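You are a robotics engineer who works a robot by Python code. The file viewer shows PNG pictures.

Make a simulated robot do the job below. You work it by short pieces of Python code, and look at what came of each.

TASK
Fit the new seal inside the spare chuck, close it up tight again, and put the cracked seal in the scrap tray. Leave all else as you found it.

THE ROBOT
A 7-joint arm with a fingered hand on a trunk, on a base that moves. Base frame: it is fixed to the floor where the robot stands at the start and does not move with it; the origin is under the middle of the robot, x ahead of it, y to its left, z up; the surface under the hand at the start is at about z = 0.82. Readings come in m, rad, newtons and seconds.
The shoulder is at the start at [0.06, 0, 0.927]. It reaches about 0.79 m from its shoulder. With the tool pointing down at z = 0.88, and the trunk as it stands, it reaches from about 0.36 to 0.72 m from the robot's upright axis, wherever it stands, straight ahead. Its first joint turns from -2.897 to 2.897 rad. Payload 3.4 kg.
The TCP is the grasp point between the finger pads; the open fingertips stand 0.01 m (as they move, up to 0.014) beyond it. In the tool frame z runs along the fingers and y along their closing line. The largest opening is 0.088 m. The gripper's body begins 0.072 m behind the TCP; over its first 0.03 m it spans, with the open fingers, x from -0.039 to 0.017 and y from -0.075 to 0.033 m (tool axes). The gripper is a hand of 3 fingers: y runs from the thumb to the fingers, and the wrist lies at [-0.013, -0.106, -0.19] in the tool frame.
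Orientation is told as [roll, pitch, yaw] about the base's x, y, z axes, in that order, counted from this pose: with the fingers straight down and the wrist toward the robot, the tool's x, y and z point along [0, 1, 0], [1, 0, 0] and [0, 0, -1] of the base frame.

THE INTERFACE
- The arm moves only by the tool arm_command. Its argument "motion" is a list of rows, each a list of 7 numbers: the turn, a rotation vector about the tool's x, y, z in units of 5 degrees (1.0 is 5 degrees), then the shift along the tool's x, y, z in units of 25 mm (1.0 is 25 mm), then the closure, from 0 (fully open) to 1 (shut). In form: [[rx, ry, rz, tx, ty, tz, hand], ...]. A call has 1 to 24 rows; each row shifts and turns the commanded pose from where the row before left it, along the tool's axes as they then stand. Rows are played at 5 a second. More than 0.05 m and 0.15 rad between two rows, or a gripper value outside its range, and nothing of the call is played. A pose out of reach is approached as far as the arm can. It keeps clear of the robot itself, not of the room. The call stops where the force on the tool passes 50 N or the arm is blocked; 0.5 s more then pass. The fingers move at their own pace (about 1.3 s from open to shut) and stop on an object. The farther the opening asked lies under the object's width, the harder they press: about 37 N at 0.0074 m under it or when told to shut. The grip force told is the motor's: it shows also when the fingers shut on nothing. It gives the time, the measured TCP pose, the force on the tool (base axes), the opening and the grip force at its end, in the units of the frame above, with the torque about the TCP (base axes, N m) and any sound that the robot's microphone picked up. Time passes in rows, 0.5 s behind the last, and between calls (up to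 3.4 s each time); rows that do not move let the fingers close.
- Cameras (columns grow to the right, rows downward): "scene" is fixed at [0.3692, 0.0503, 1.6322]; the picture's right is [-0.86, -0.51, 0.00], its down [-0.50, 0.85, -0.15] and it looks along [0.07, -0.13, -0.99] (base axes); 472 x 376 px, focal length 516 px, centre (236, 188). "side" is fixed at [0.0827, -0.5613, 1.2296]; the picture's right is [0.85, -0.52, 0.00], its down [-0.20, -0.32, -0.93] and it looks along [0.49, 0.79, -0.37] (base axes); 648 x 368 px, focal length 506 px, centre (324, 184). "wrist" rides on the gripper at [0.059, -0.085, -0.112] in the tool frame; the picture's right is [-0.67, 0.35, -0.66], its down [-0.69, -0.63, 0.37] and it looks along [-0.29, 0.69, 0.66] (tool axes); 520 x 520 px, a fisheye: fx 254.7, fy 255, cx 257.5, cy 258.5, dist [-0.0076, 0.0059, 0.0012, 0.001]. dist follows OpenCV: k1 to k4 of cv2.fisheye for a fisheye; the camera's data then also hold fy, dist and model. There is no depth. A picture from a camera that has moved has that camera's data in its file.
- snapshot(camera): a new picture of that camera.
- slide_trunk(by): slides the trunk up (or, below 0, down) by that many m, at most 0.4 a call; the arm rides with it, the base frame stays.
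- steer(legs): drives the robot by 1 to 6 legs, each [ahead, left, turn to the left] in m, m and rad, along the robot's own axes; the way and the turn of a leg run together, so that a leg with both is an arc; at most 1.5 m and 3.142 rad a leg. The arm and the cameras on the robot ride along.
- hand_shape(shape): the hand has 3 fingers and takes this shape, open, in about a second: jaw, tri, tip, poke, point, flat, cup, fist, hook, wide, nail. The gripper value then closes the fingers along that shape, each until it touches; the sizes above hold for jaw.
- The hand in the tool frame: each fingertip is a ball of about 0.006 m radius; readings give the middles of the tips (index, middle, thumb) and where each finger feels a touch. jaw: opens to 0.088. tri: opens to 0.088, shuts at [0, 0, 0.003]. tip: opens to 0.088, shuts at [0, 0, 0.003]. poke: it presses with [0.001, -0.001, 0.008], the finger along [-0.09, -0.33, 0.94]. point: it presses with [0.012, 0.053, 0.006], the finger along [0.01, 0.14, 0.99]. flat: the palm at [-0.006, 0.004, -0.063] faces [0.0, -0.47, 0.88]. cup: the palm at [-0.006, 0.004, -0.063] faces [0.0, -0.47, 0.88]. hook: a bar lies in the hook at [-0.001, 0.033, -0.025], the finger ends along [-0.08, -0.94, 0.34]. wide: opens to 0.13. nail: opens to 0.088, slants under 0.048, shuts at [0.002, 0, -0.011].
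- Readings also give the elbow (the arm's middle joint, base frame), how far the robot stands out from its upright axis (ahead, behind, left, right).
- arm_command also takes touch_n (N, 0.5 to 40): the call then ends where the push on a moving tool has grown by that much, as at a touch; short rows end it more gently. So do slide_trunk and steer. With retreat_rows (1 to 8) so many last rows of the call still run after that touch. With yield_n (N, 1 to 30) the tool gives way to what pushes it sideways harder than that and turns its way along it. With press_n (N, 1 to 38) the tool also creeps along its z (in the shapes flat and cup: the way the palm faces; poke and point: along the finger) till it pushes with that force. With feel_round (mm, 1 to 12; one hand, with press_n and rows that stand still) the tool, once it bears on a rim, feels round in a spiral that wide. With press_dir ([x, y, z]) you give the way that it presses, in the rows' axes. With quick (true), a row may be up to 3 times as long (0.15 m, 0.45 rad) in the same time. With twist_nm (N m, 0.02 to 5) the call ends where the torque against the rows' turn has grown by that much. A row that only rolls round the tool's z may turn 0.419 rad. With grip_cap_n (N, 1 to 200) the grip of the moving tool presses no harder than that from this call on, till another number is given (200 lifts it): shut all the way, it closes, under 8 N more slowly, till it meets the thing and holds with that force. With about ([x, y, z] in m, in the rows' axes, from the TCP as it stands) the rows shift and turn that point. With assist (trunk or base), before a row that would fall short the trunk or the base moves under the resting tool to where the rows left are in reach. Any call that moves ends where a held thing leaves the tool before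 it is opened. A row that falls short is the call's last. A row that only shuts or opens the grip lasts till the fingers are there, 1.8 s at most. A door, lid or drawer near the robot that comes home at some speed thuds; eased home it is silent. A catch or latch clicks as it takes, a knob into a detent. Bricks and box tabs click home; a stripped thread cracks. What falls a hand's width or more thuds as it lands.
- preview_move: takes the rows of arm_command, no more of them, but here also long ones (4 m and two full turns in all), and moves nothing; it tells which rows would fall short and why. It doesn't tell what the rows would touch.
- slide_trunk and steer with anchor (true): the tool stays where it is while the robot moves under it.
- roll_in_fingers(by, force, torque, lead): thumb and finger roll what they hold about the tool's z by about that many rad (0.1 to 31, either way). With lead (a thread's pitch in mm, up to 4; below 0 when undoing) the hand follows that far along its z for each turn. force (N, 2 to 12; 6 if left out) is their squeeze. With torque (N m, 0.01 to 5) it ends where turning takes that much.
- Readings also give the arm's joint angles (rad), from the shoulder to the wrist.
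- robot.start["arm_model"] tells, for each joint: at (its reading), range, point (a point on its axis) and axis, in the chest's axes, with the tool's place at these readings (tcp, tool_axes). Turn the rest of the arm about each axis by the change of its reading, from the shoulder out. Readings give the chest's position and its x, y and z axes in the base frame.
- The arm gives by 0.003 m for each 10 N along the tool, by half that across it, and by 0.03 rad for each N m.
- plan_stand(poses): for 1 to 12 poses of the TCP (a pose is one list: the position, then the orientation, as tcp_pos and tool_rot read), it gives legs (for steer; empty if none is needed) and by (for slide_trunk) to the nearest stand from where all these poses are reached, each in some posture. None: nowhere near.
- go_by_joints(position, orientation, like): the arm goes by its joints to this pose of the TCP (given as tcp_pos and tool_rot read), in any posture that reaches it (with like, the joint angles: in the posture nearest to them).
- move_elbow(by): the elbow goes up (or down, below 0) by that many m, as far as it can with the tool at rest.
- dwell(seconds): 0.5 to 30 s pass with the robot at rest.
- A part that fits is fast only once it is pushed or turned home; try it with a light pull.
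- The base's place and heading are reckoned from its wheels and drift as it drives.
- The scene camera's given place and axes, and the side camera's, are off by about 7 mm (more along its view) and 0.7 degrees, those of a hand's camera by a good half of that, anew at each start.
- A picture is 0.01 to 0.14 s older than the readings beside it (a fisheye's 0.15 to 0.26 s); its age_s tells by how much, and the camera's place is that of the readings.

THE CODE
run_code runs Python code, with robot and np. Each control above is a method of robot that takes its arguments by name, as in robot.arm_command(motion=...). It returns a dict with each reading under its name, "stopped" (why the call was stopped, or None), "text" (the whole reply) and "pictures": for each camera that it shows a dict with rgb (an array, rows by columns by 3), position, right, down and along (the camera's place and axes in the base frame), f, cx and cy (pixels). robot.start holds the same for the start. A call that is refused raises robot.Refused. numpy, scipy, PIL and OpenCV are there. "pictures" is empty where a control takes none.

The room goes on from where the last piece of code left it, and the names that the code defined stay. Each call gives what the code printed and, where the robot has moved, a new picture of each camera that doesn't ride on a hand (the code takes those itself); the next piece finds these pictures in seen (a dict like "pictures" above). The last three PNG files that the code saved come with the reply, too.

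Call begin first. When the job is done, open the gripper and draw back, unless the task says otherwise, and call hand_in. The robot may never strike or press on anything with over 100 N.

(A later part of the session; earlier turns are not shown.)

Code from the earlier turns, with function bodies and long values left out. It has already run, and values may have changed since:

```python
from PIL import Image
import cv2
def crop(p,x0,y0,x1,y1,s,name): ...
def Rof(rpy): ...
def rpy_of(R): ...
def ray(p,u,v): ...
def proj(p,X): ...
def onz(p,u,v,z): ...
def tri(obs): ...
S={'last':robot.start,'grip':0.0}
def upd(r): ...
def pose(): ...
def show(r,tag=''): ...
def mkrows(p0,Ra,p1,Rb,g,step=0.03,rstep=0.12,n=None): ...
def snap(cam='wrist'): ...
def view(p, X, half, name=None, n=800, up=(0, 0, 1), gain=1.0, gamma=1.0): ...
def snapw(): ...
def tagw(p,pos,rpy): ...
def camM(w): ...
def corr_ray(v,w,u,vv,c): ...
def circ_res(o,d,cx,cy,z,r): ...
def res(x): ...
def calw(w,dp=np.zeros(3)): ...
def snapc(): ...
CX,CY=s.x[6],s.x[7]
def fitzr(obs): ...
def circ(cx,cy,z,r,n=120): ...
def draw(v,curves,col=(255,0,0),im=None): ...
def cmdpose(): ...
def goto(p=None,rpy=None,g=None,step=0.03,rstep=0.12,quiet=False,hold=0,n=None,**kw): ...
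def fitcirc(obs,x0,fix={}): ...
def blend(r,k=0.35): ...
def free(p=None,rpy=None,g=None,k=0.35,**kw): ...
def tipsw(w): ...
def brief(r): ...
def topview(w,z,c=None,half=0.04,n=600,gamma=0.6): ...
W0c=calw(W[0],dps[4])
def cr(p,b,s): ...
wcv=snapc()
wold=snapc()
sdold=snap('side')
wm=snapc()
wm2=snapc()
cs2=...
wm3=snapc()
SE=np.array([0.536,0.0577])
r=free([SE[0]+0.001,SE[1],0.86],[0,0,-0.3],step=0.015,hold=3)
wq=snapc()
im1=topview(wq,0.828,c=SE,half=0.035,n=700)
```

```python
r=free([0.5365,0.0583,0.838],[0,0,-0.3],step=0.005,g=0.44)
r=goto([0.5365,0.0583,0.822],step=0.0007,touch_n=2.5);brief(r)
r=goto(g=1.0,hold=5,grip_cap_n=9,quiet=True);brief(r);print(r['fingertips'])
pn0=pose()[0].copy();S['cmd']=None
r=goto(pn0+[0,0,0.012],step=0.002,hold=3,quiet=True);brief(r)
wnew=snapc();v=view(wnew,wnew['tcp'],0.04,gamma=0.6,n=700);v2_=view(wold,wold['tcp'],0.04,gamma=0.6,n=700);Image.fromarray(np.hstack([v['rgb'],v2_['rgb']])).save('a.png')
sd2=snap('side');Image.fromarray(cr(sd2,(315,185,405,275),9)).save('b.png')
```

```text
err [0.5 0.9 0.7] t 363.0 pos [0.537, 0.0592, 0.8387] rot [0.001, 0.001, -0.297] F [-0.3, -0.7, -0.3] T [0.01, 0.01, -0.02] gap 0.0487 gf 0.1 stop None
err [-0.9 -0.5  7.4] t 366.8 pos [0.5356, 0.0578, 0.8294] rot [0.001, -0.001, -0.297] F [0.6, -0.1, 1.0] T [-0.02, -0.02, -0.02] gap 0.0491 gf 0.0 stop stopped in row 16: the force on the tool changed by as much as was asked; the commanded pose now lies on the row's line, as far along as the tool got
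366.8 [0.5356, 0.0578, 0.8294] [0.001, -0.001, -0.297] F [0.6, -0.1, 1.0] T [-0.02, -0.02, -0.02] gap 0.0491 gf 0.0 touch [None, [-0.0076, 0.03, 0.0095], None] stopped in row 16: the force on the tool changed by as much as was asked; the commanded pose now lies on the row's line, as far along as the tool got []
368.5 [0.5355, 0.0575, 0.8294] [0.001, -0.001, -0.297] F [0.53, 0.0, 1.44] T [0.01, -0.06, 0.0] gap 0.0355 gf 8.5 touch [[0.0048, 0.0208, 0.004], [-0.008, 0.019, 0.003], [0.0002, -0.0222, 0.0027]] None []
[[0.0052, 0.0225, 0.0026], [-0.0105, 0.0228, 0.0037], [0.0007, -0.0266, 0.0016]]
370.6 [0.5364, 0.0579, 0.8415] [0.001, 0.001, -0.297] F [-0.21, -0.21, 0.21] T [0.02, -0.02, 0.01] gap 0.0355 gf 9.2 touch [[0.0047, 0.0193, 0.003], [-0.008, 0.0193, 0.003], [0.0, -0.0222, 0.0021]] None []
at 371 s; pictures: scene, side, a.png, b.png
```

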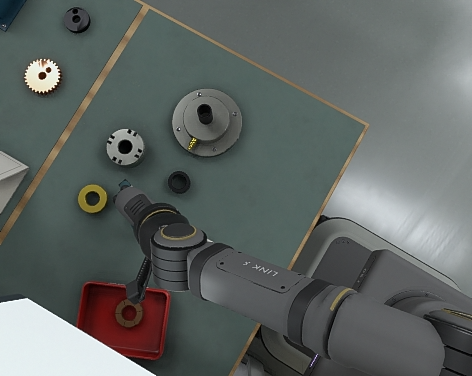

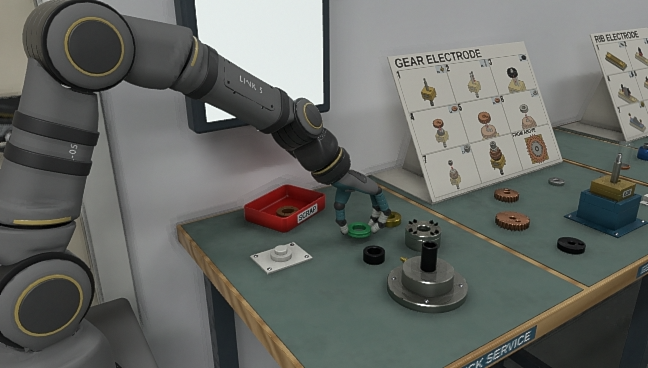

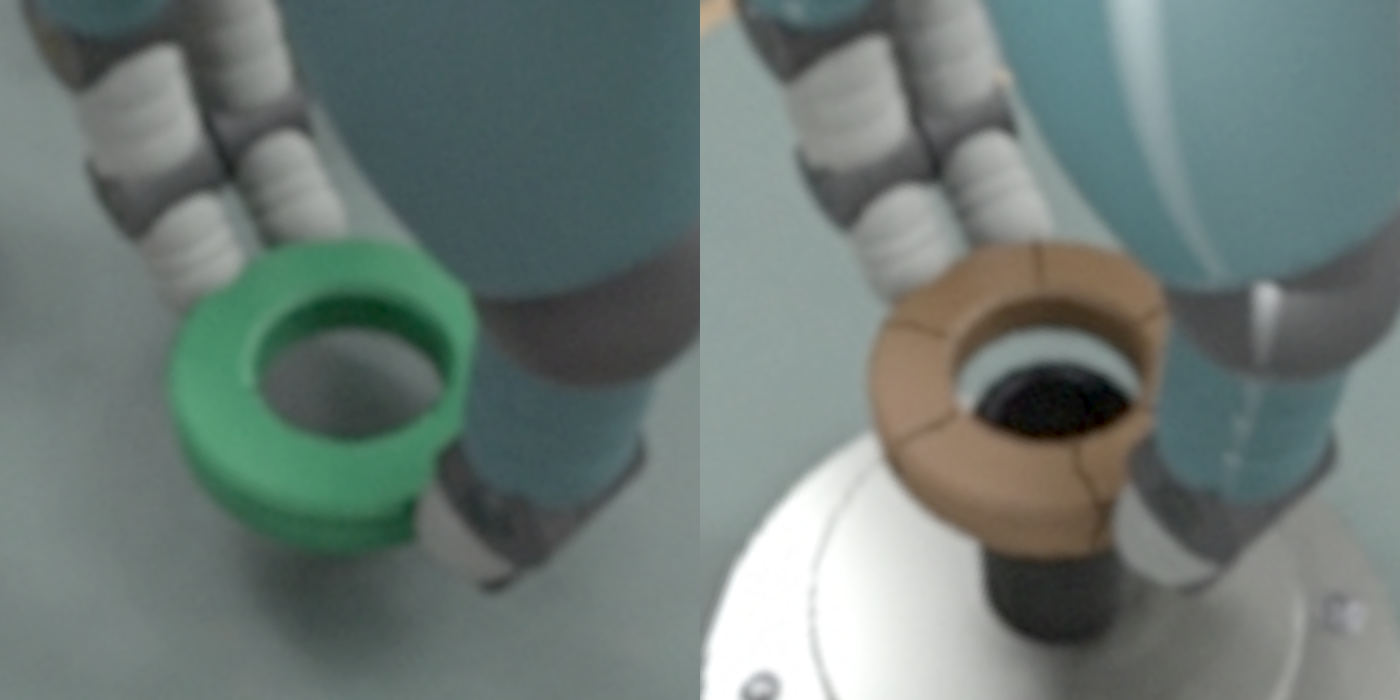

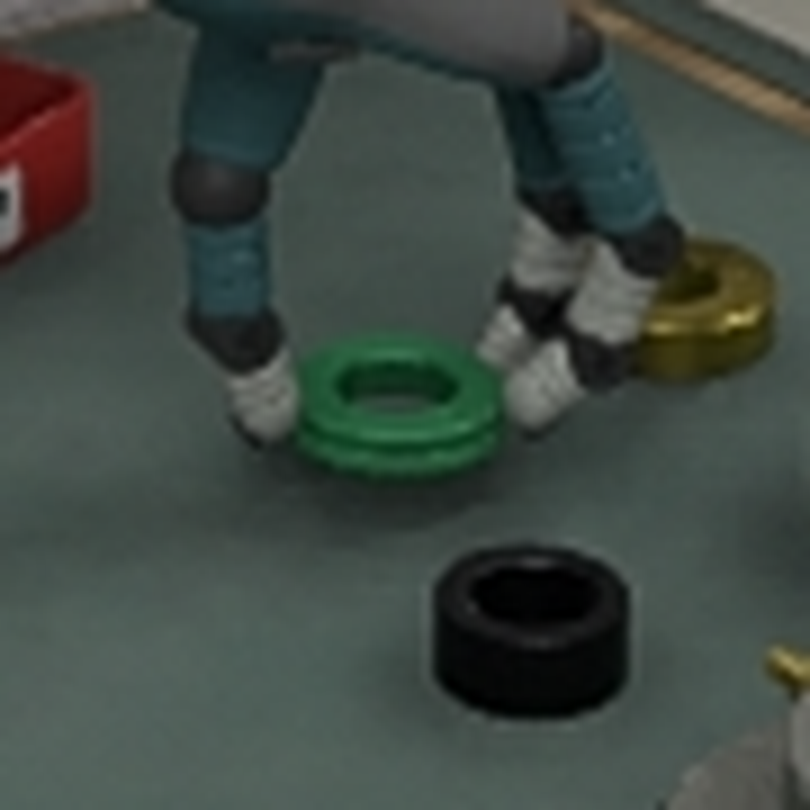

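```python
free([0.536,0.05,0.925],[0,0,-0.3],step=0.015)
free([0.5295,-0.1176,0.925],[0,0,-0.3],step=0.02)
free([0.5295,-0.1176,0.915],[0,0,-0.3],step=0.01)
r=free([0.5295,-0.1176,0.9055],[0,0,-0.3],step=0.005,hold=3)
wq=snapc()
def toolview(w,ref,X,half=0.04,n=700,gamma=0.6):
    w2=dict(ref);w2['rgb']=w['rgb'];return view(w2,X,half,n=n,gamma=gamma)['rgb']
A=toolview(wq,wold,[CX,CY,0.89]);B=toolview(wold,wold,[CX,CY,0.89])
def grid(im,st=50):
    im=im.copy();im[::st,:,0]=255;im[:,::st,0]=255;return im
Image.fromarray(np.hstack([grid(A),grid(B)])).save('a.png')
sd2=snap('side');Image.fromarray(np.hstack([grid(cr(sd2,(400,220,460,285),11)),grid(cr(sdold,(400,220,460,285),11))])).save('b.png')
```

```text
err [ 1.9  1.1 -0.6] t 372.4 pos [0.5379, 0.0511, 0.9244] rot [0.003, 0.0, -0.304] F [-0.1, -0.2, -0.4] T [0.0, 0.0, 0.02] gap 0.0356 gf 8.6 stop None
err [ 0.8 -1.1  1.6] t 374.7 pos [0.5303, -0.1187, 0.9266] rot [0.001, 0.001, -0.304] F [0.0, -0.4, 0.4] T [0.02, -0.01, 0.01] gap 0.0356 gf 9.2 stop None
err [-0.2 -0.3 -0.6] t 375.6 pos [0.5293, -0.1179, 0.9144] rot [0.002, 0.001, -0.306] F [-0.1, -1.3, -0.4] T [-0.03, 0.0, 0.03] gap 0.0356 gf 8.7 stop None
err [-0.2 -0.1 -0.4] t 376.7 pos [0.5293, -0.1177, 0.9051] rot [0.001, 0.001, -0.297] F [0.5, 1.1, 0.6] T [0.02, -0.01, 0.01] gap 0.0356 gf 8.8 stop None
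at 377 s; pictures: scene, side, a.png, b.png
```

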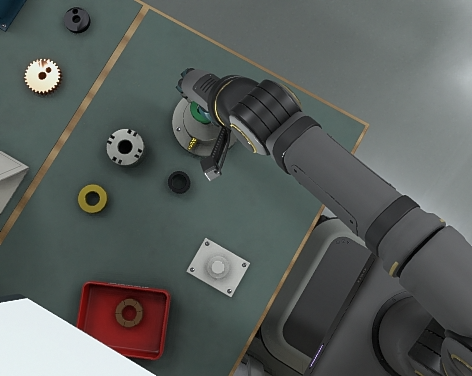

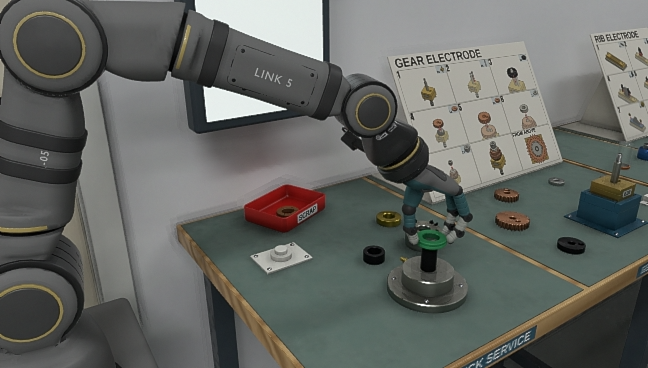

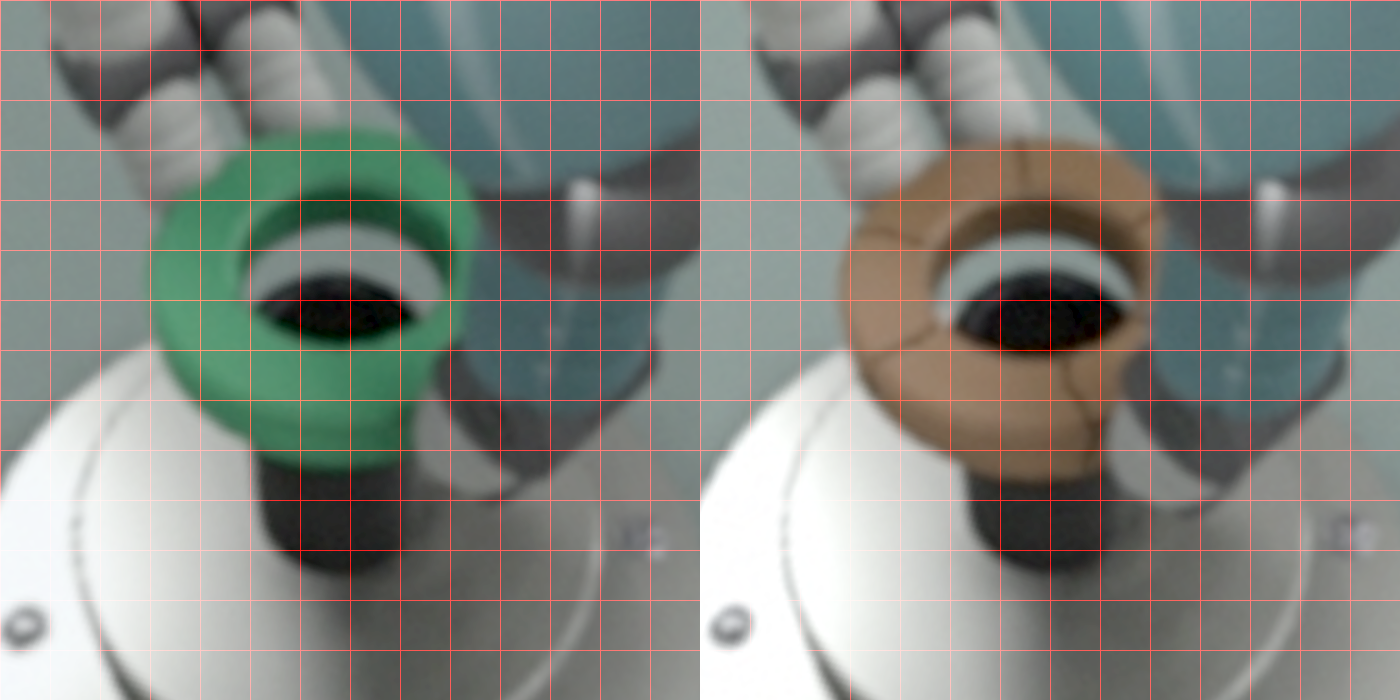

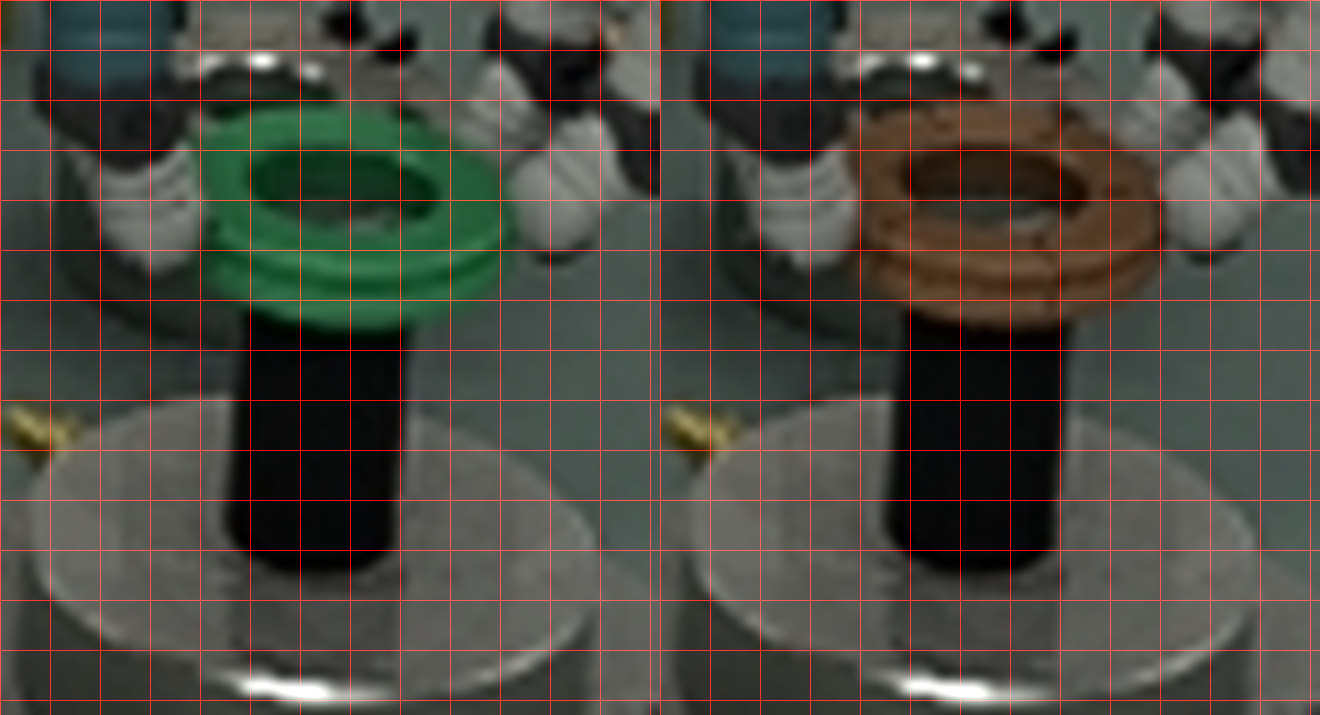

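```python
p,R=cmdpose();pt=p+[0,0.0013,0]
r=goto(pt,hold=2,quiet=True)
r=goto([pt[0],pt[1],0.892],step=0.001,touch_n=3,hold=3,quiet=True);brief(r)
wq=snapc();v=view(wq,[CX,CY,0.885],0.04,gamma=0.6,n=700);Image.fromarray(v['rgb']).save('a.png')
sd2=snap('side');Image.fromarray(cr(sd2,(400,220,460,285),11)).save('b.png')
```

```text
381.0 [0.5303, -0.1156, 0.8914] [0.001, 0.0, -0.296] F [0.21, -1.13, 0.4] T [0.01, 0.0, -0.02] gap 0.0359 gf 8.8 touch [[0.0048, 0.0195, 0.0036], [-0.0083, 0.0192, 0.0039], [-0.0014, -0.0221, 0.0015]] None []
at 381 s; pictures: scene, side, a.png, b.png
```

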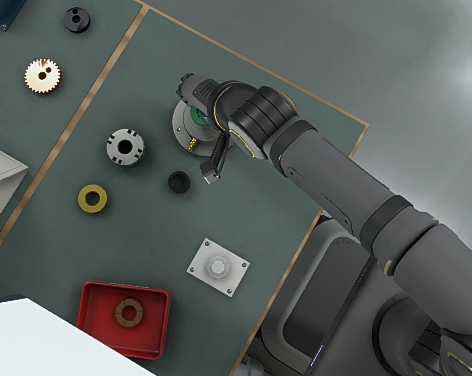

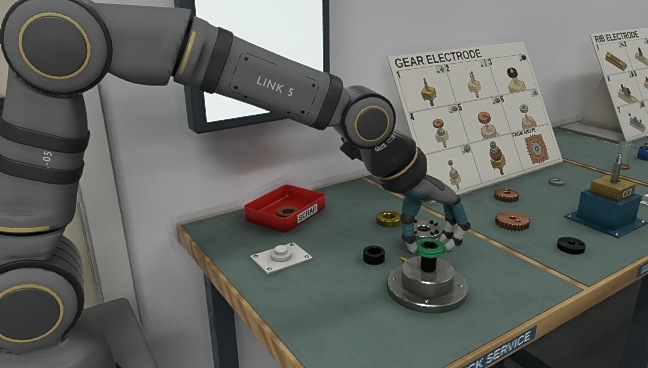

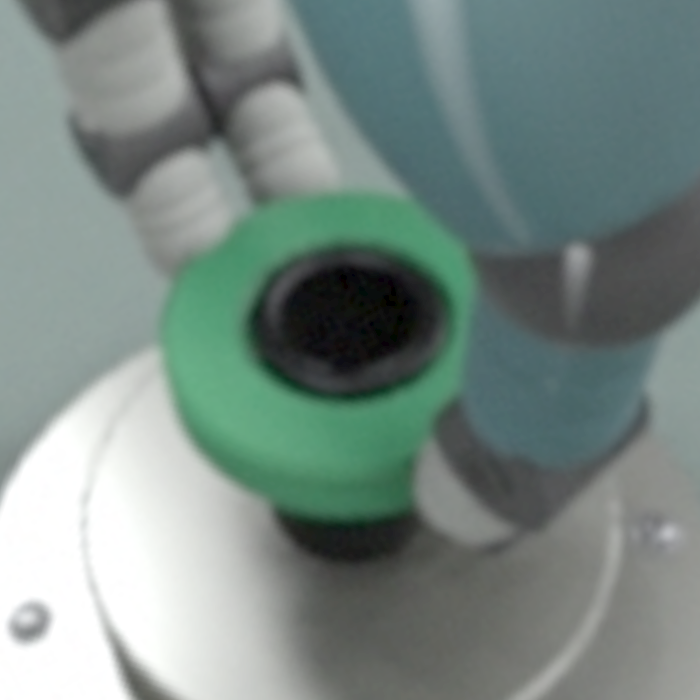

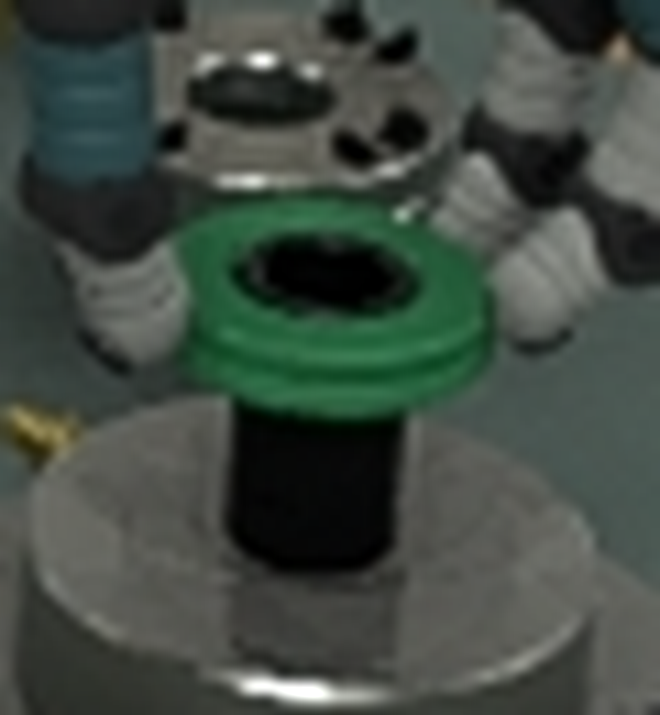

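```python
pt=cmdpose()[0]+[0,-0.0006,0]
r=goto([pt[0],pt[1],0.870],step=0.002,touch_n=3,hold=3,quiet=True);brief(r)
if not r['stopped']:
    r=goto([pt[0],pt[1],0.857],step=0.0007,touch_n=3,quiet=True);brief(r)
if r['tcp_pos'][2]<0.8655:
    r=goto(g=0.44,hold=4,quiet=True);brief(r)
    p,R=pose();S['cmd']=None
    r=free([p[0],p[1],0.88],[0,0,-0.3],step=0.004,touch_n=4)
    r=free([p[0],p[1],0.92],[0,0,-0.3],step=0.01)
wq=snapc();v=view(wq,[CX,CY,0.865],0.045,gamma=0.6,n=700);Image.fromarray(v['rgb']).save('a.png')
sd2=snap('side');Image.fromarray(cr(sd2,(395,230,465,295),11)).save('b.png')
```

```text
384.2 [0.5286, -0.1164, 0.8693] [0.001, 0.0, -0.295] F [-0.07, 0.12, -0.27] T [0.02, -0.02, 0.0] gap 0.0359 gf 9.4 touch [[0.0045, 0.0189, 0.0027], [-0.0084, 0.019, 0.0035], [-0.0015, -0.0217, 0.002]] None []
387.1 [0.5294, -0.1174, 0.8638] [0.001, 0.0, -0.295] F [-0.6, 0.7, 1.6] T [-0.04, -0.05, 0.02] gap 0.0346 gf 9.8 touch [[0.0036, 0.0196, 0.0039], [-0.0063, 0.0198, 0.0045], [-0.0009, -0.0217, 0.0019]] stopped in row 12: the force on the tool changed by as much as was asked; the commanded pose now lies on the row's line, as far along as the tool got []
389.6 [0.5291, -0.1171, 0.8636] [0.001, 0.0, -0.297] F [0.02, -0.01, 0.47] T [0.01, 0.04, -0.04] gap 0.0501 gf 0.0 touch None None []
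err [ 0.  -0.4  0.7] t 391.1 pos [0.5291, -0.1175, 0.8807] rot [0.001, -0.001, -0.295] F [-0.8, 0.5, 0.5] T [0.01, 0.02, -0.01] gap 0.0498 gf 0.1 stop None
err [-1.2  1.1 -0.8] t 392.4 pos [0.5279, -0.116, 0.9192] rot [-0.004, 0.001, -0.303] F [0.9, 0.1, 0.4] T [-0.03, -0.02, -0.01] gap 0.0498 gf 0.0 stop None
at 392 s; pictures: scene, side, a.png, b.png
```

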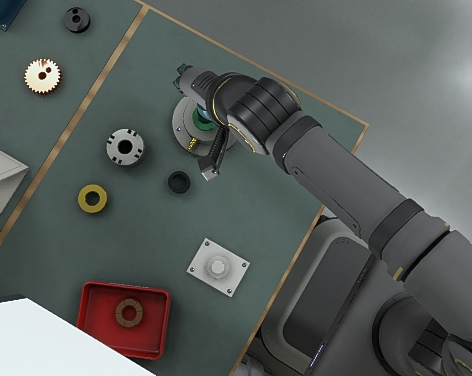

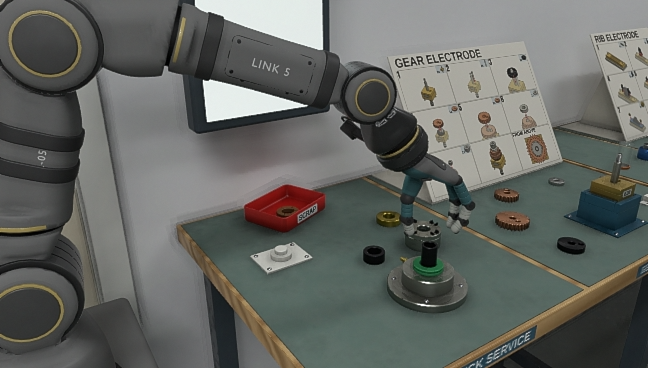

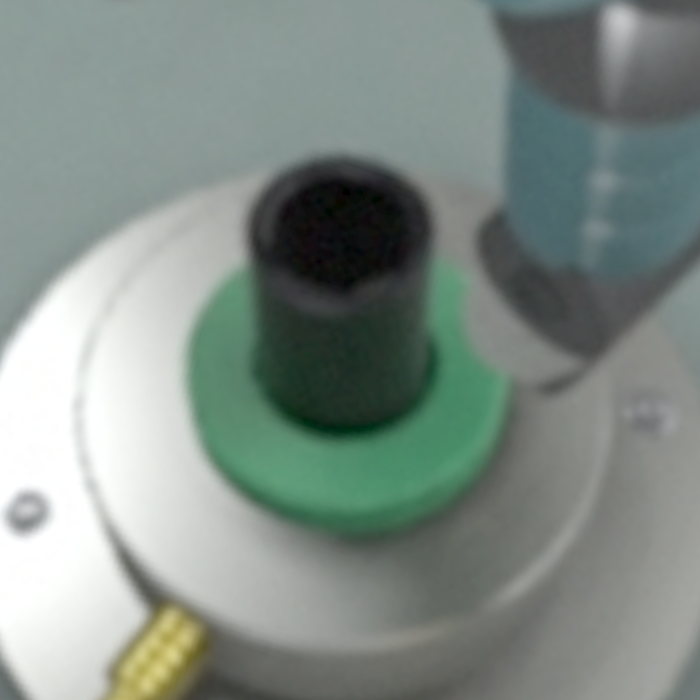

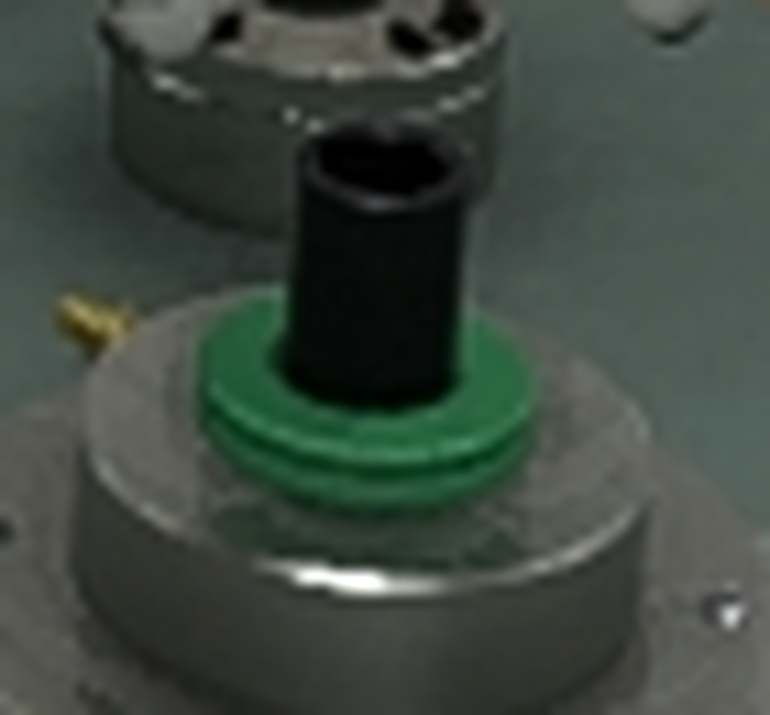

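```python
free([0.60,0.05,0.92],[0,0,-0.1],g=0.36,step=0.025)
BRc=np.array([0.6175,0.0800])
r=free([BRc[0]+0.001,BRc[1],0.862],[0,0,-0.1],step=0.015,hold=3)
wq=snapc()
im1=topview(wq,0.832,c=BRc,half=0.035,n=700)
cv2.circle(im1,(350,350),220,(255,0,0),1);cv2.circle(im1,(350,350),115,(255,0,0),1)
Image.fromarray(im1).save('a.png')
```

```text
err [ 2.3  1.2 -1.1] t 394.6 pos [0.6023, 0.0512, 0.9189] rot [-0.006, 0.002, -0.103] F [0.6, -0.5, -0.5] T [0.0, 0.01, -0.02] gap 0.0563 gf 0.2 stop None
err [ 0.1  0.7 -0.1] t 396.2 pos [0.6186, 0.0807, 0.8619] rot [-0.005, 0.001, -0.104] F [0.5, 0.2, 0.2] T [0.0, -0.01, -0.03] gap 0.0563 gf 0.1 stop None
at 396 s; pictures: scene, side, a.png
```

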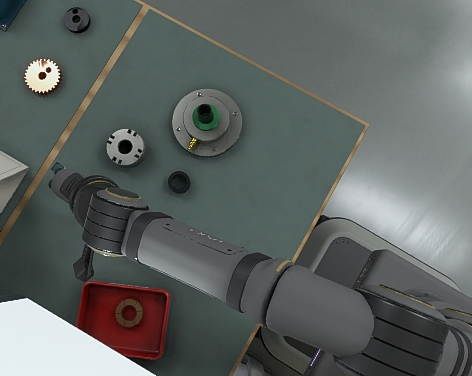

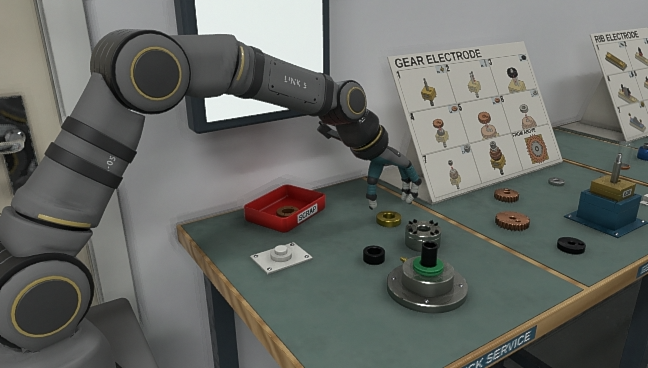

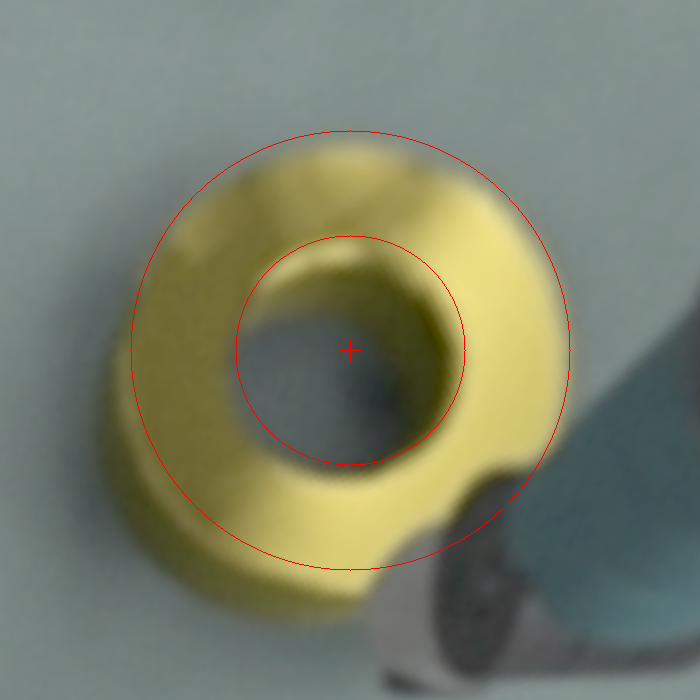

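```python
r=free([0.6175,0.0805,0.838],[0,0,-0.1],step=0.005,g=0.40)
r=goto([0.6175,0.0805,0.822],step=0.0007,touch_n=2.5,quiet=True);brief(r)
r=upd(robot.arm_command(motion=[[0,0,0,0,0,-0.001/0.025,0.40]]))
r=goto(g=1.0,hold=5,grip_cap_n=15,quiet=True);brief(r);print(r['fingertips'])
pn0=pose()[0].copy();S['cmd']=None
r=goto(pn0+[0,0,0.012],step=0.002,hold=3,quiet=True);brief(r)
free([0.60,0.06,0.925],[0,0,-0.1],step=0.015)
free([0.5295,-0.117,0.925],[0,0,-0.3],step=0.02)
free([0.5295,-0.117,0.915],[0,0,-0.3],step=0.01)
r=free([0.5295,-0.117,0.9055],[0,0,-0.3],step=0.005,hold=3);brief(r)
wq=snapc()
A=toolview(wq,wold,[CX,CY,0.89])
Image.fromarray(grid(A)).save('a.png')
sd2=snap('side');Image.fromarray(grid(cr(sd2,(400,220,460,285),11))).save('b.png')
```

```text
err [0.3 0.5 1.3] t 397.7 pos [0.6178, 0.081, 0.8393] rot [-0.005, 0.001, -0.104] F [0.6, -0.1, -0.5] T [-0.03, -0.01, -0.05] gap 0.0526 gf 0.0 stop None
401.2 [0.6172, 0.0797, 0.8308] [-0.005, -0.001, -0.104] F [0.0, 0.6, 1.4] T [-0.04, -0.05, -0.02] gap 0.0521 gf 0.1 touch [None, [-0.0067, 0.0325, 0.0098], None] stopped in row 15: the force on the tool changed by as much as was asked; the commanded pose now lies on the row's line, as far along as the tool got []
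403.6 [0.617, 0.0796, 0.8311] [-0.005, 0.001, -0.104] F [0.25, 0.14, 0.24] T [0.01, -0.01, 0.01] gap 0.0377 gf 14.6 touch [[0.0038, 0.0215, 0.0028], [-0.0089, 0.0211, 0.0031], [-0.0004, -0.0231, 0.002]] None []
[[0.0046, 0.0254, 0.0026], [-0.0093, 0.0245, 0.0032], [-0.0007, -0.0272, 0.0026]]
405.7 [0.6174, 0.0804, 0.8423] [-0.005, 0.001, -0.104] F [0.01, 0.04, -1.25] T [0.01, 0.01, 0.06] gap 0.0377 gf 14.6 touch [[0.0038, 0.0207, 0.0033], [-0.0086, 0.0197, 0.0032], [-0.0008, -0.023, 0.0022]] None []
err [-0.3 -0.5 -1.2] t 407.9 pos [0.5997, 0.0595, 0.9238] rot [0.003, -0.003, -0.091] F [0.4, -0.1, -0.4] T [-0.03, 0.0, 0.01] gap 0.0376 gf 15.0 stop None
err [ 1.6 -0.2 -1.4] t 410.8 pos [0.5311, -0.1172, 0.9236] rot [0.001, 0.004, -0.297] F [0.3, 0.2, -0.7] T [-0.02, -0.02, 0.0] gap 0.0367 gf 14.8 stop None
err [ 1.7 -0.3 -1.1] t 411.4 pos [0.5312, -0.1173, 0.9139] rot [0.001, 0.002, -0.297] F [0.4, -0.7, -1.2] T [0.03, -0.02, 0.0] gap 0.0367 gf 15.0 stop None
err [0.4 1.  0.3] t 412.5 pos [0.5299, -0.116, 0.9058] rot [0.001, 0.004, -0.297] F [0.2, 0.4, -1.0] T [0.03, 0.01, -0.01] gap 0.0367 gf 15.1 stop None
412.5 [0.5299, -0.116, 0.9058] [0.001, 0.004, -0.297] F [0.12, 0.29, -1.31] T [0.03, 0.01, -0.01] gap 0.0367 gf 15.1 touch [[0.0053, 0.0209, 0.0026], [-0.0076, 0.0199, 0.0037], [0.0018, -0.023, 0.0034]] None []
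at 413 s; pictures: scene, side, a.png, b.png
```

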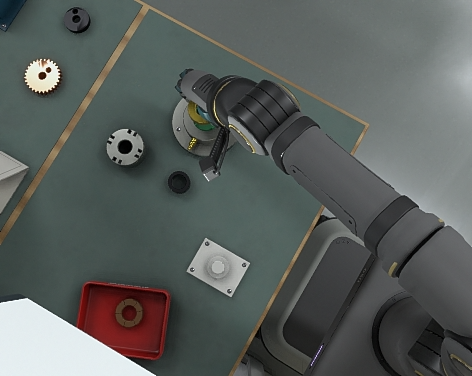

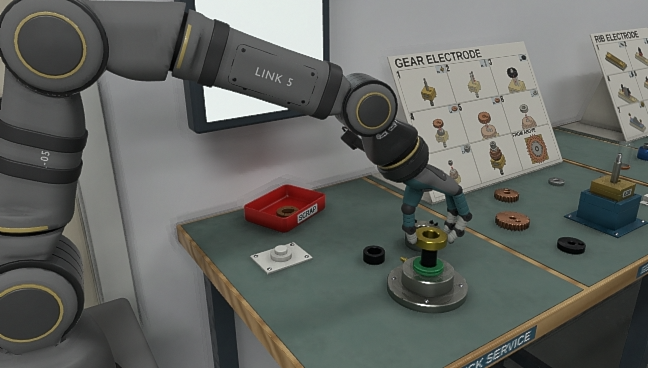

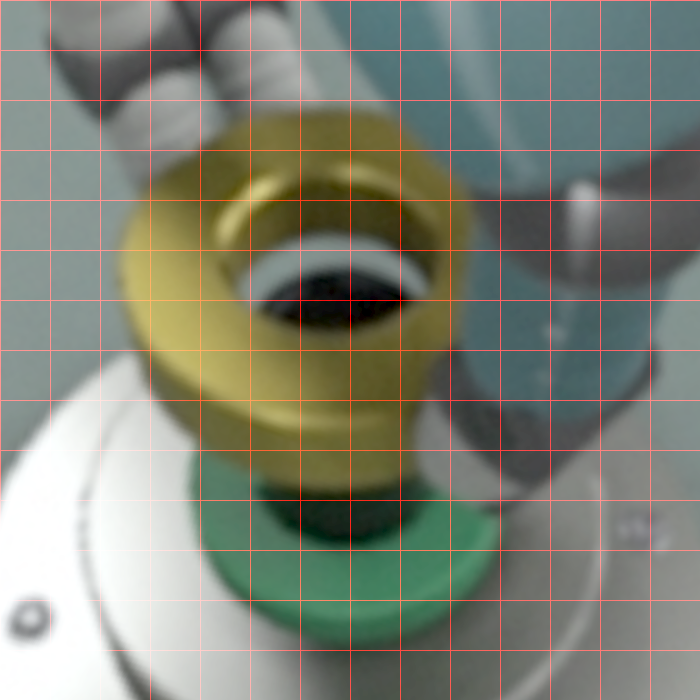

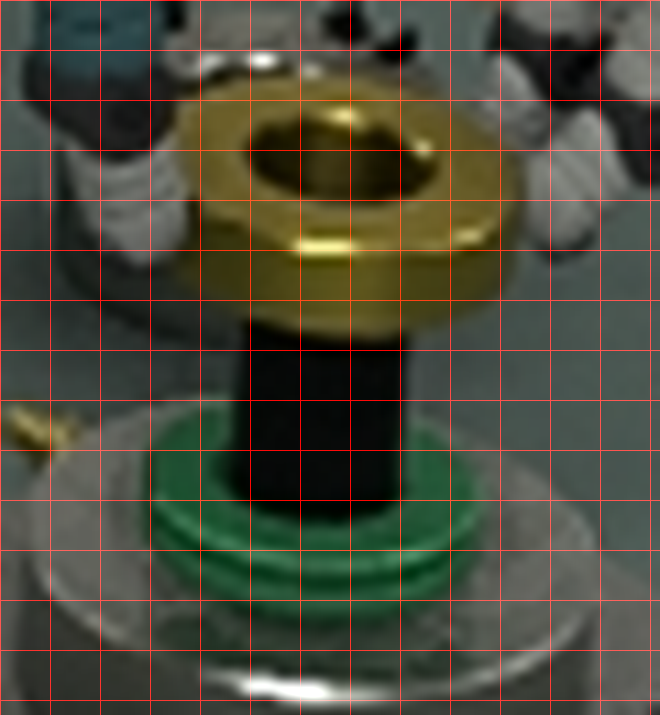

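```python
p,R=cmdpose();pt=p+[-0.0009,-0.0002,0]
r=goto(pt,hold=2,quiet=True)
r=goto([pt[0],pt[1],0.890],step=0.001,touch_n=3,hold=3,quiet=True);brief(r)
if not r['stopped']:
    r=goto([pt[0],pt[1],0.878],step=0.002,touch_n=3,hold=3,quiet=True);brief(r)
if not r['stopped']:
    r=goto([pt[0],pt[1],0.866],step=0.0007,touch_n=3.5,quiet=True);brief(r)
wq=snapc();v=view(wq,[CX,CY,0.875],0.04,gamma=0.6,n=700);Image.fromarray(v['rgb']).save('a.png')
sd2=snap('side');Image.fromarray(cr(sd2,(395,230,465,295),11)).save('b.png')
```

```text
417.2 [0.529, -0.1161, 0.889] [0.001, 0.002, -0.297] F [0.55, -1.26, -0.46] T [-0.01, 0.01, -0.01] gap 0.0367 gf 14.9 touch [[0.0048, 0.0223, 0.0036], [-0.0081, 0.0202, 0.0035], [0.0003, -0.0233, 0.003]] None []
419.4 [0.5288, -0.1172, 0.8779] [0.001, 0.002, -0.297] F [0.58, -0.95, -0.87] T [0.01, -0.03, -0.01] gap 0.0367 gf 15.1 touch [[0.0051, 0.0223, 0.0028], [-0.0083, 0.0211, 0.004], [0.0014, -0.0226, 0.0034]] None []
422.0 [0.5287, -0.1162, 0.8727] [0.001, 0.002, -0.297] F [0.5, -1.6, -0.8] T [-0.05, -0.05, -0.02] gap 0.0367 gf 14.9 touch [[0.0051, 0.0215, 0.0031], [-0.0081, 0.0219, 0.0042], [0.001, -0.0225, 0.0025]] stopped in row 10: the force on the tool changed by as much as was asked; the commanded pose now lies on the row's line, as far along as the tool got []
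at 422 s; pictures: scene, side, a.png, b.png
```

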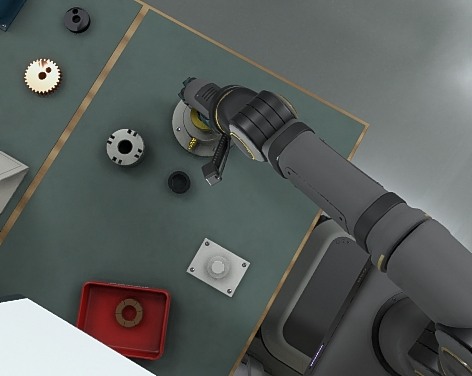

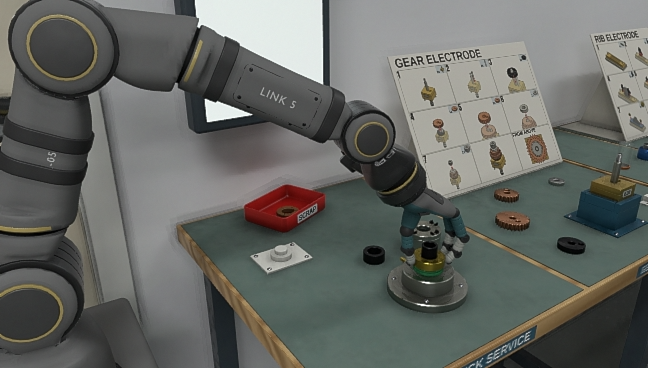

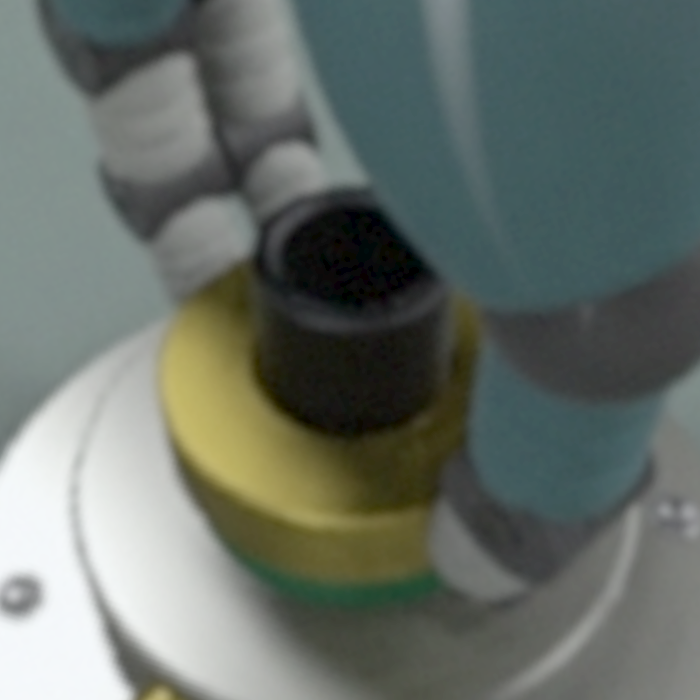

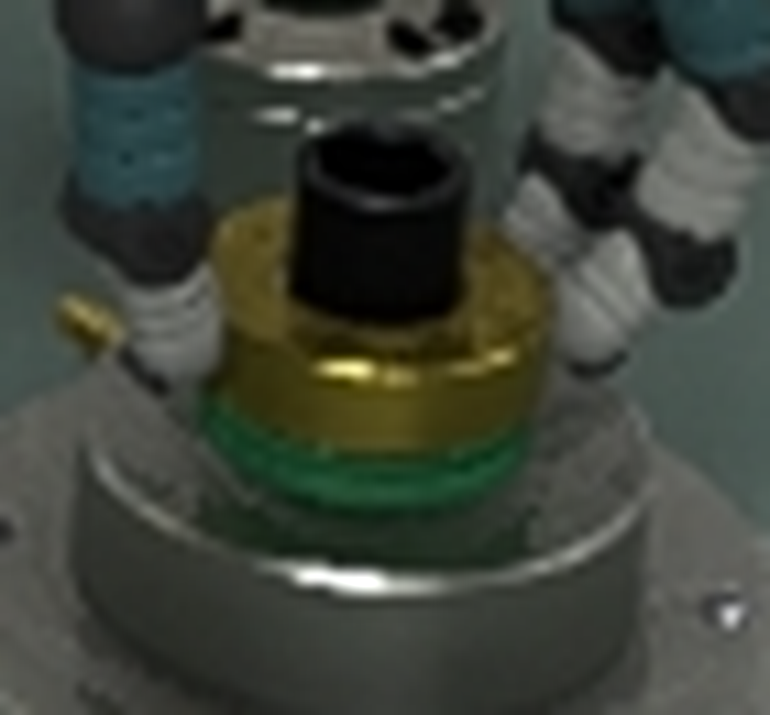

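```python
r=goto(g=0.38,hold=4,quiet=True);brief(r)
p,R=pose();S['cmd']=None
r=free([p[0],p[1],0.89],[0,0,-0.3],step=0.004,touch_n=4)
r=free([p[0],p[1],0.925],[0,0,-0.3],step=0.01)
sd3=snap('side');Image.fromarray(cr(sd3,(395,230,465,295),11)).save('b.png')
COVc=np.array([0.6128,-0.0155])
r=free([COVc[0],COVc[1],0.925],[0,0,0.4],g=0.15)
r=free([COVc[0],COVc[1],0.885],[0,0,0.4],step=0.015,hold=3)
wq=snapc()
im1=topview(wq,0.848,c=COVc,half=0.035,n=700)
cv2.circle(im1,(350,350),290,(255,0,0),1);cv2.circle(im1,(350,350),115,(255,0,0),1)
im2=topview(W0c,0.882,half=0.035,n=700)
cv2.circle(im2,(350,350),290,(255,0,0),1)
Image.fromarray(np.hstack([im1,im2])).save('a.png')
```

```text
424.0 [0.5285, -0.1159, 0.8725] [0.001, 0.002, -0.297] F [0.42, -0.16, 0.13] T [-0.04, 0.01, -0.01] gap 0.0548 gf 0.0 touch None None []
err [-0.8 -1.5  1.9] t 425.6 pos [0.5277, -0.1174, 0.8919] rot [0.001, 0.002, -0.297] F [-0.2, 0.1, -0.8] T [-0.01, 0.01, -0.02] gap 0.0548 gf 0.1 stop None
err [ 0.  -0.7  1.6] t 427.2 pos [0.5285, -0.1166, 0.9266] rot [0.003, 0.003, -0.305] F [0.2, -0.5, -0.1] T [0.03, 0.06, 0.0] gap 0.0548 gf 0.1 stop None
err [-1.3 -1.4  0.1] t 429.2 pos [0.6115, -0.0169, 0.9251] rot [0.0, -0.006, 0.398] F [0.1, 0.3, 0.5] T [0.01, 0.01, -0.02] gap 0.0766 gf 0.1 stop None
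err [0.2 1.1 0.3] t 430.4 pos [0.613, -0.0144, 0.8853] rot [0.0, -0.006, 0.398] F [-0.2, 0.4, 0.2] T [0.03, 0.01, 0.04] gap 0.0766 gf 0.0 stop None
at 430 s; pictures: scene, side, b.png, a.png
```

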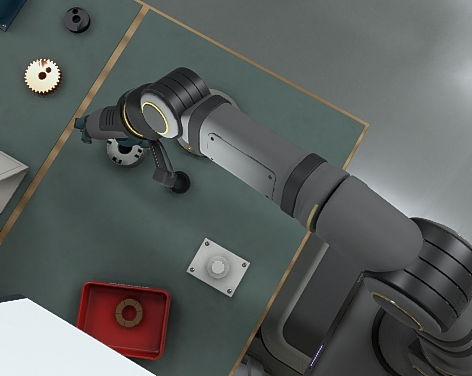

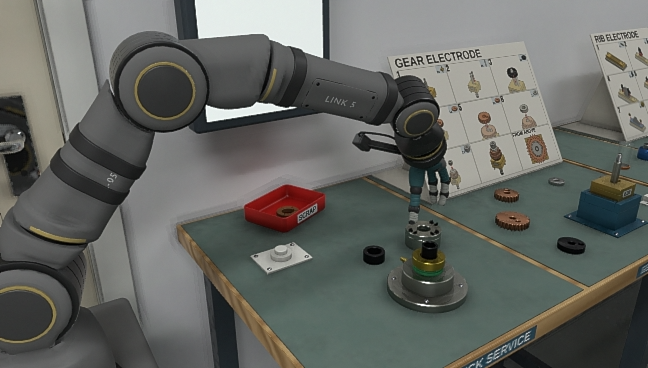

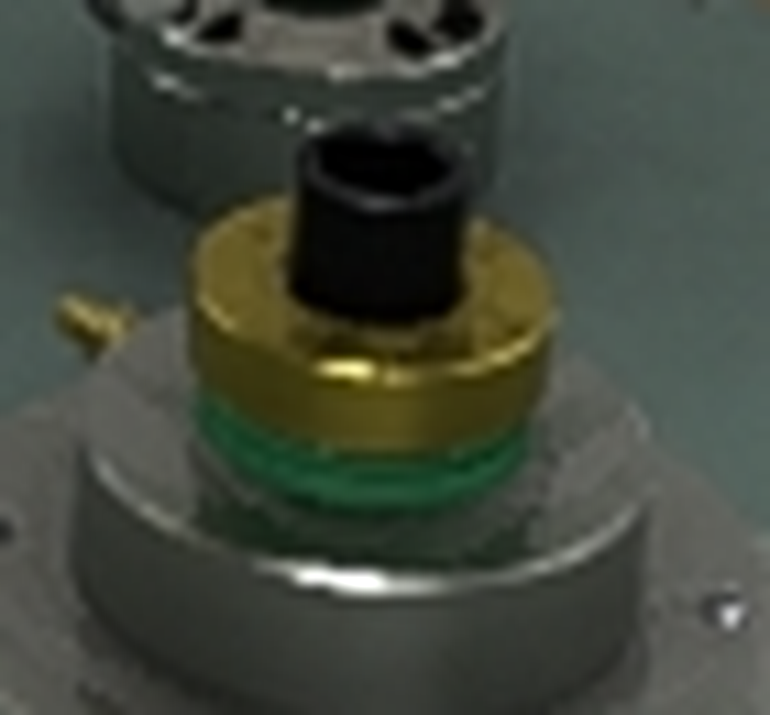

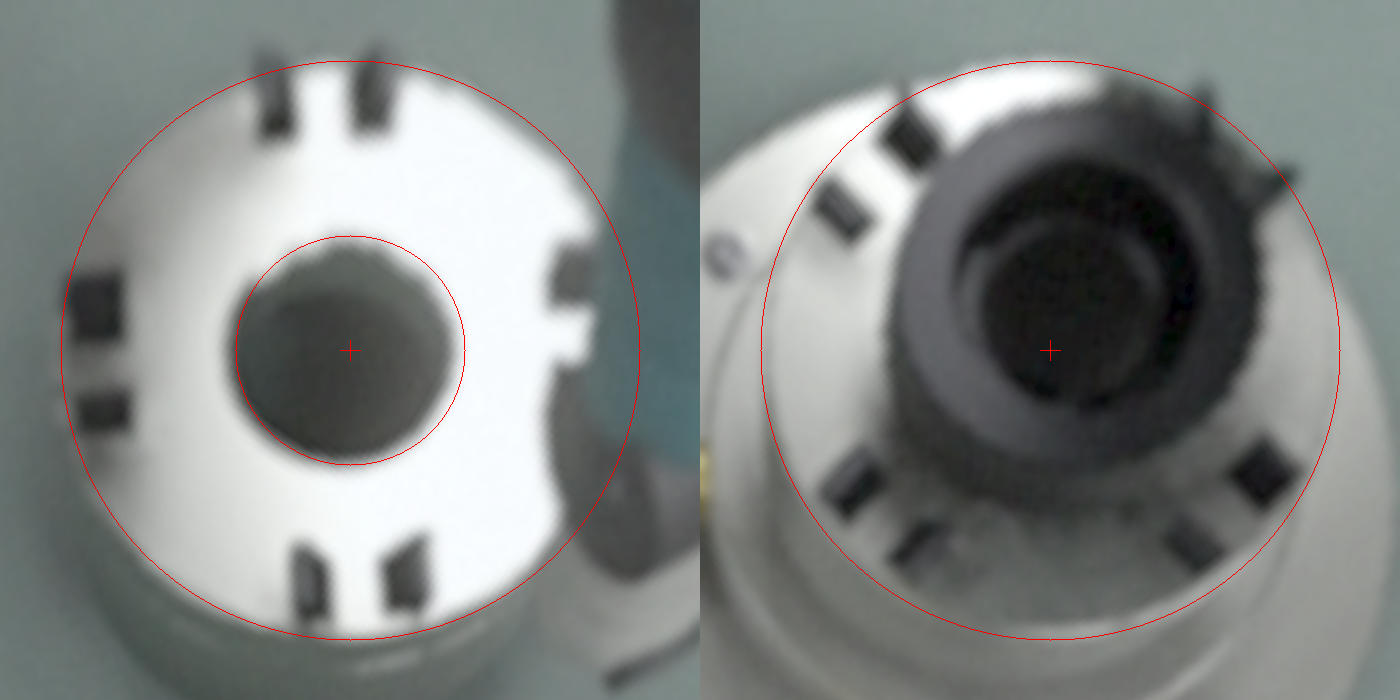

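```python
r=free([0.6120,-0.0147,0.86],[0,0,0.52],step=0.008)
r=free([0.6120,-0.0147,0.8405],[0,0,0.52],step=0.004,touch_n=4)
r=goto(g=0.25,hold=3,quiet=True);brief(r)
r=goto(g=1.0,hold=5,grip_cap_n=20,quiet=True);brief(r);print(r['fingertips'])
pn0=cmdpose()[0].copy()
r=goto(pn0+[0,0,0.012],step=0.002,hold=3,quiet=True);brief(r)
free([0.612,-0.0147,0.94],[0,0,0.52],step=0.015)
free([0.528,-0.117,0.94],[0,0,-0.3],step=0.015,rstep=0.08)
free([0.528,-0.117,0.9333],[0,0,-0.3],step=0.01,hold=3)
wq=snapc()
A=toolview(wq,wcv,[CX,CY,0.905],half=0.06);B=toolview(wcv,wcv,[CX,CY,0.905],half=0.06)
Image.fromarray(np.hstack([grid(A),grid(B)])).save('a.png')
sd2=snap('side');Image.fromarray(grid(cr(sd2,(395,190,465,285),10))).save('b.png')
```

```text
err [ 0.1 -0.2 -0.2] t 431.7 pos [0.6121, -0.0149, 0.8598] rot [-0.001, 0.001, 0.519] F [0.9, -0.1, 0.6] T [0.03, 0.0, 0.02] gap 0.0766 gf 0.0 stop None
err [ 1.  -0.9 -0.3] t 433.3 pos [0.613, -0.0156, 0.8402] rot [-0.001, 0.001, 0.521] F [0.1, -0.5, 0.1] T [-0.03, 0.0, -0.05] gap 0.0766 gf 0.0 stop None
434.9 [0.613, -0.0156, 0.8401] [-0.001, 0.001, 0.521] F [0.0, -0.1, -0.06] T [-0.03, -0.01, -0.04] gap 0.067 gf 0.2 touch None None []
437.1 [0.6134, -0.0155, 0.8401] [-0.001, 0.001, 0.519] F [1.13, 0.12, 0.04] T [-0.02, 0.05, -0.01] gap 0.0484 gf 19.4 touch [[0.0043, 0.0283, 0.0038], [-0.0086, 0.0277, 0.0028], [-0.0001, -0.0286, 0.0015]] None []
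[[0.0049, 0.0311, 0.0028], [-0.0088, 0.0305, 0.0029], [0.0005, -0.0323, 0.0032]]
439.2 [0.6126, -0.0151, 0.8522] [-0.001, 0.001, 0.521] F [0.0, -0.07, -2.51] T [0.01, 0.01, 0.0] gap 0.0475 gf 20.9 touch [[0.0049, 0.0291, 0.0035], [-0.0085, 0.0273, 0.003], [0.0017, -0.0298, 0.0016]] None []
err [-0.4  0.7 -1.1] t 441.0 pos [0.6116, -0.014, 0.9389] rot [-0.001, 0.001, 0.521] F [-0.5, 0.3, -2.6] T [-0.02, 0.02, 0.04] gap 0.0472 gf 19.8 stop None
err [-0.2 -0.4  0.4] t 444.0 pos [0.5278, -0.1174, 0.9404] rot [-0.006, 0.002, -0.299] F [0.0, 1.2, -1.9] T [-0.04, -0.02, 0.01] gap 0.047 gf 20.5 stop None
err [ 0.1 -0.9  1.2] t 444.9 pos [0.5281, -0.1179, 0.9345] rot [0.0, -0.004, -0.298] F [-0.6, 0.3, -2.1] T [-0.03, 0.01, -0.01] gap 0.047 gf 19.6 stop None
at 445 s; pictures: scene, side, a.png, b.png
```

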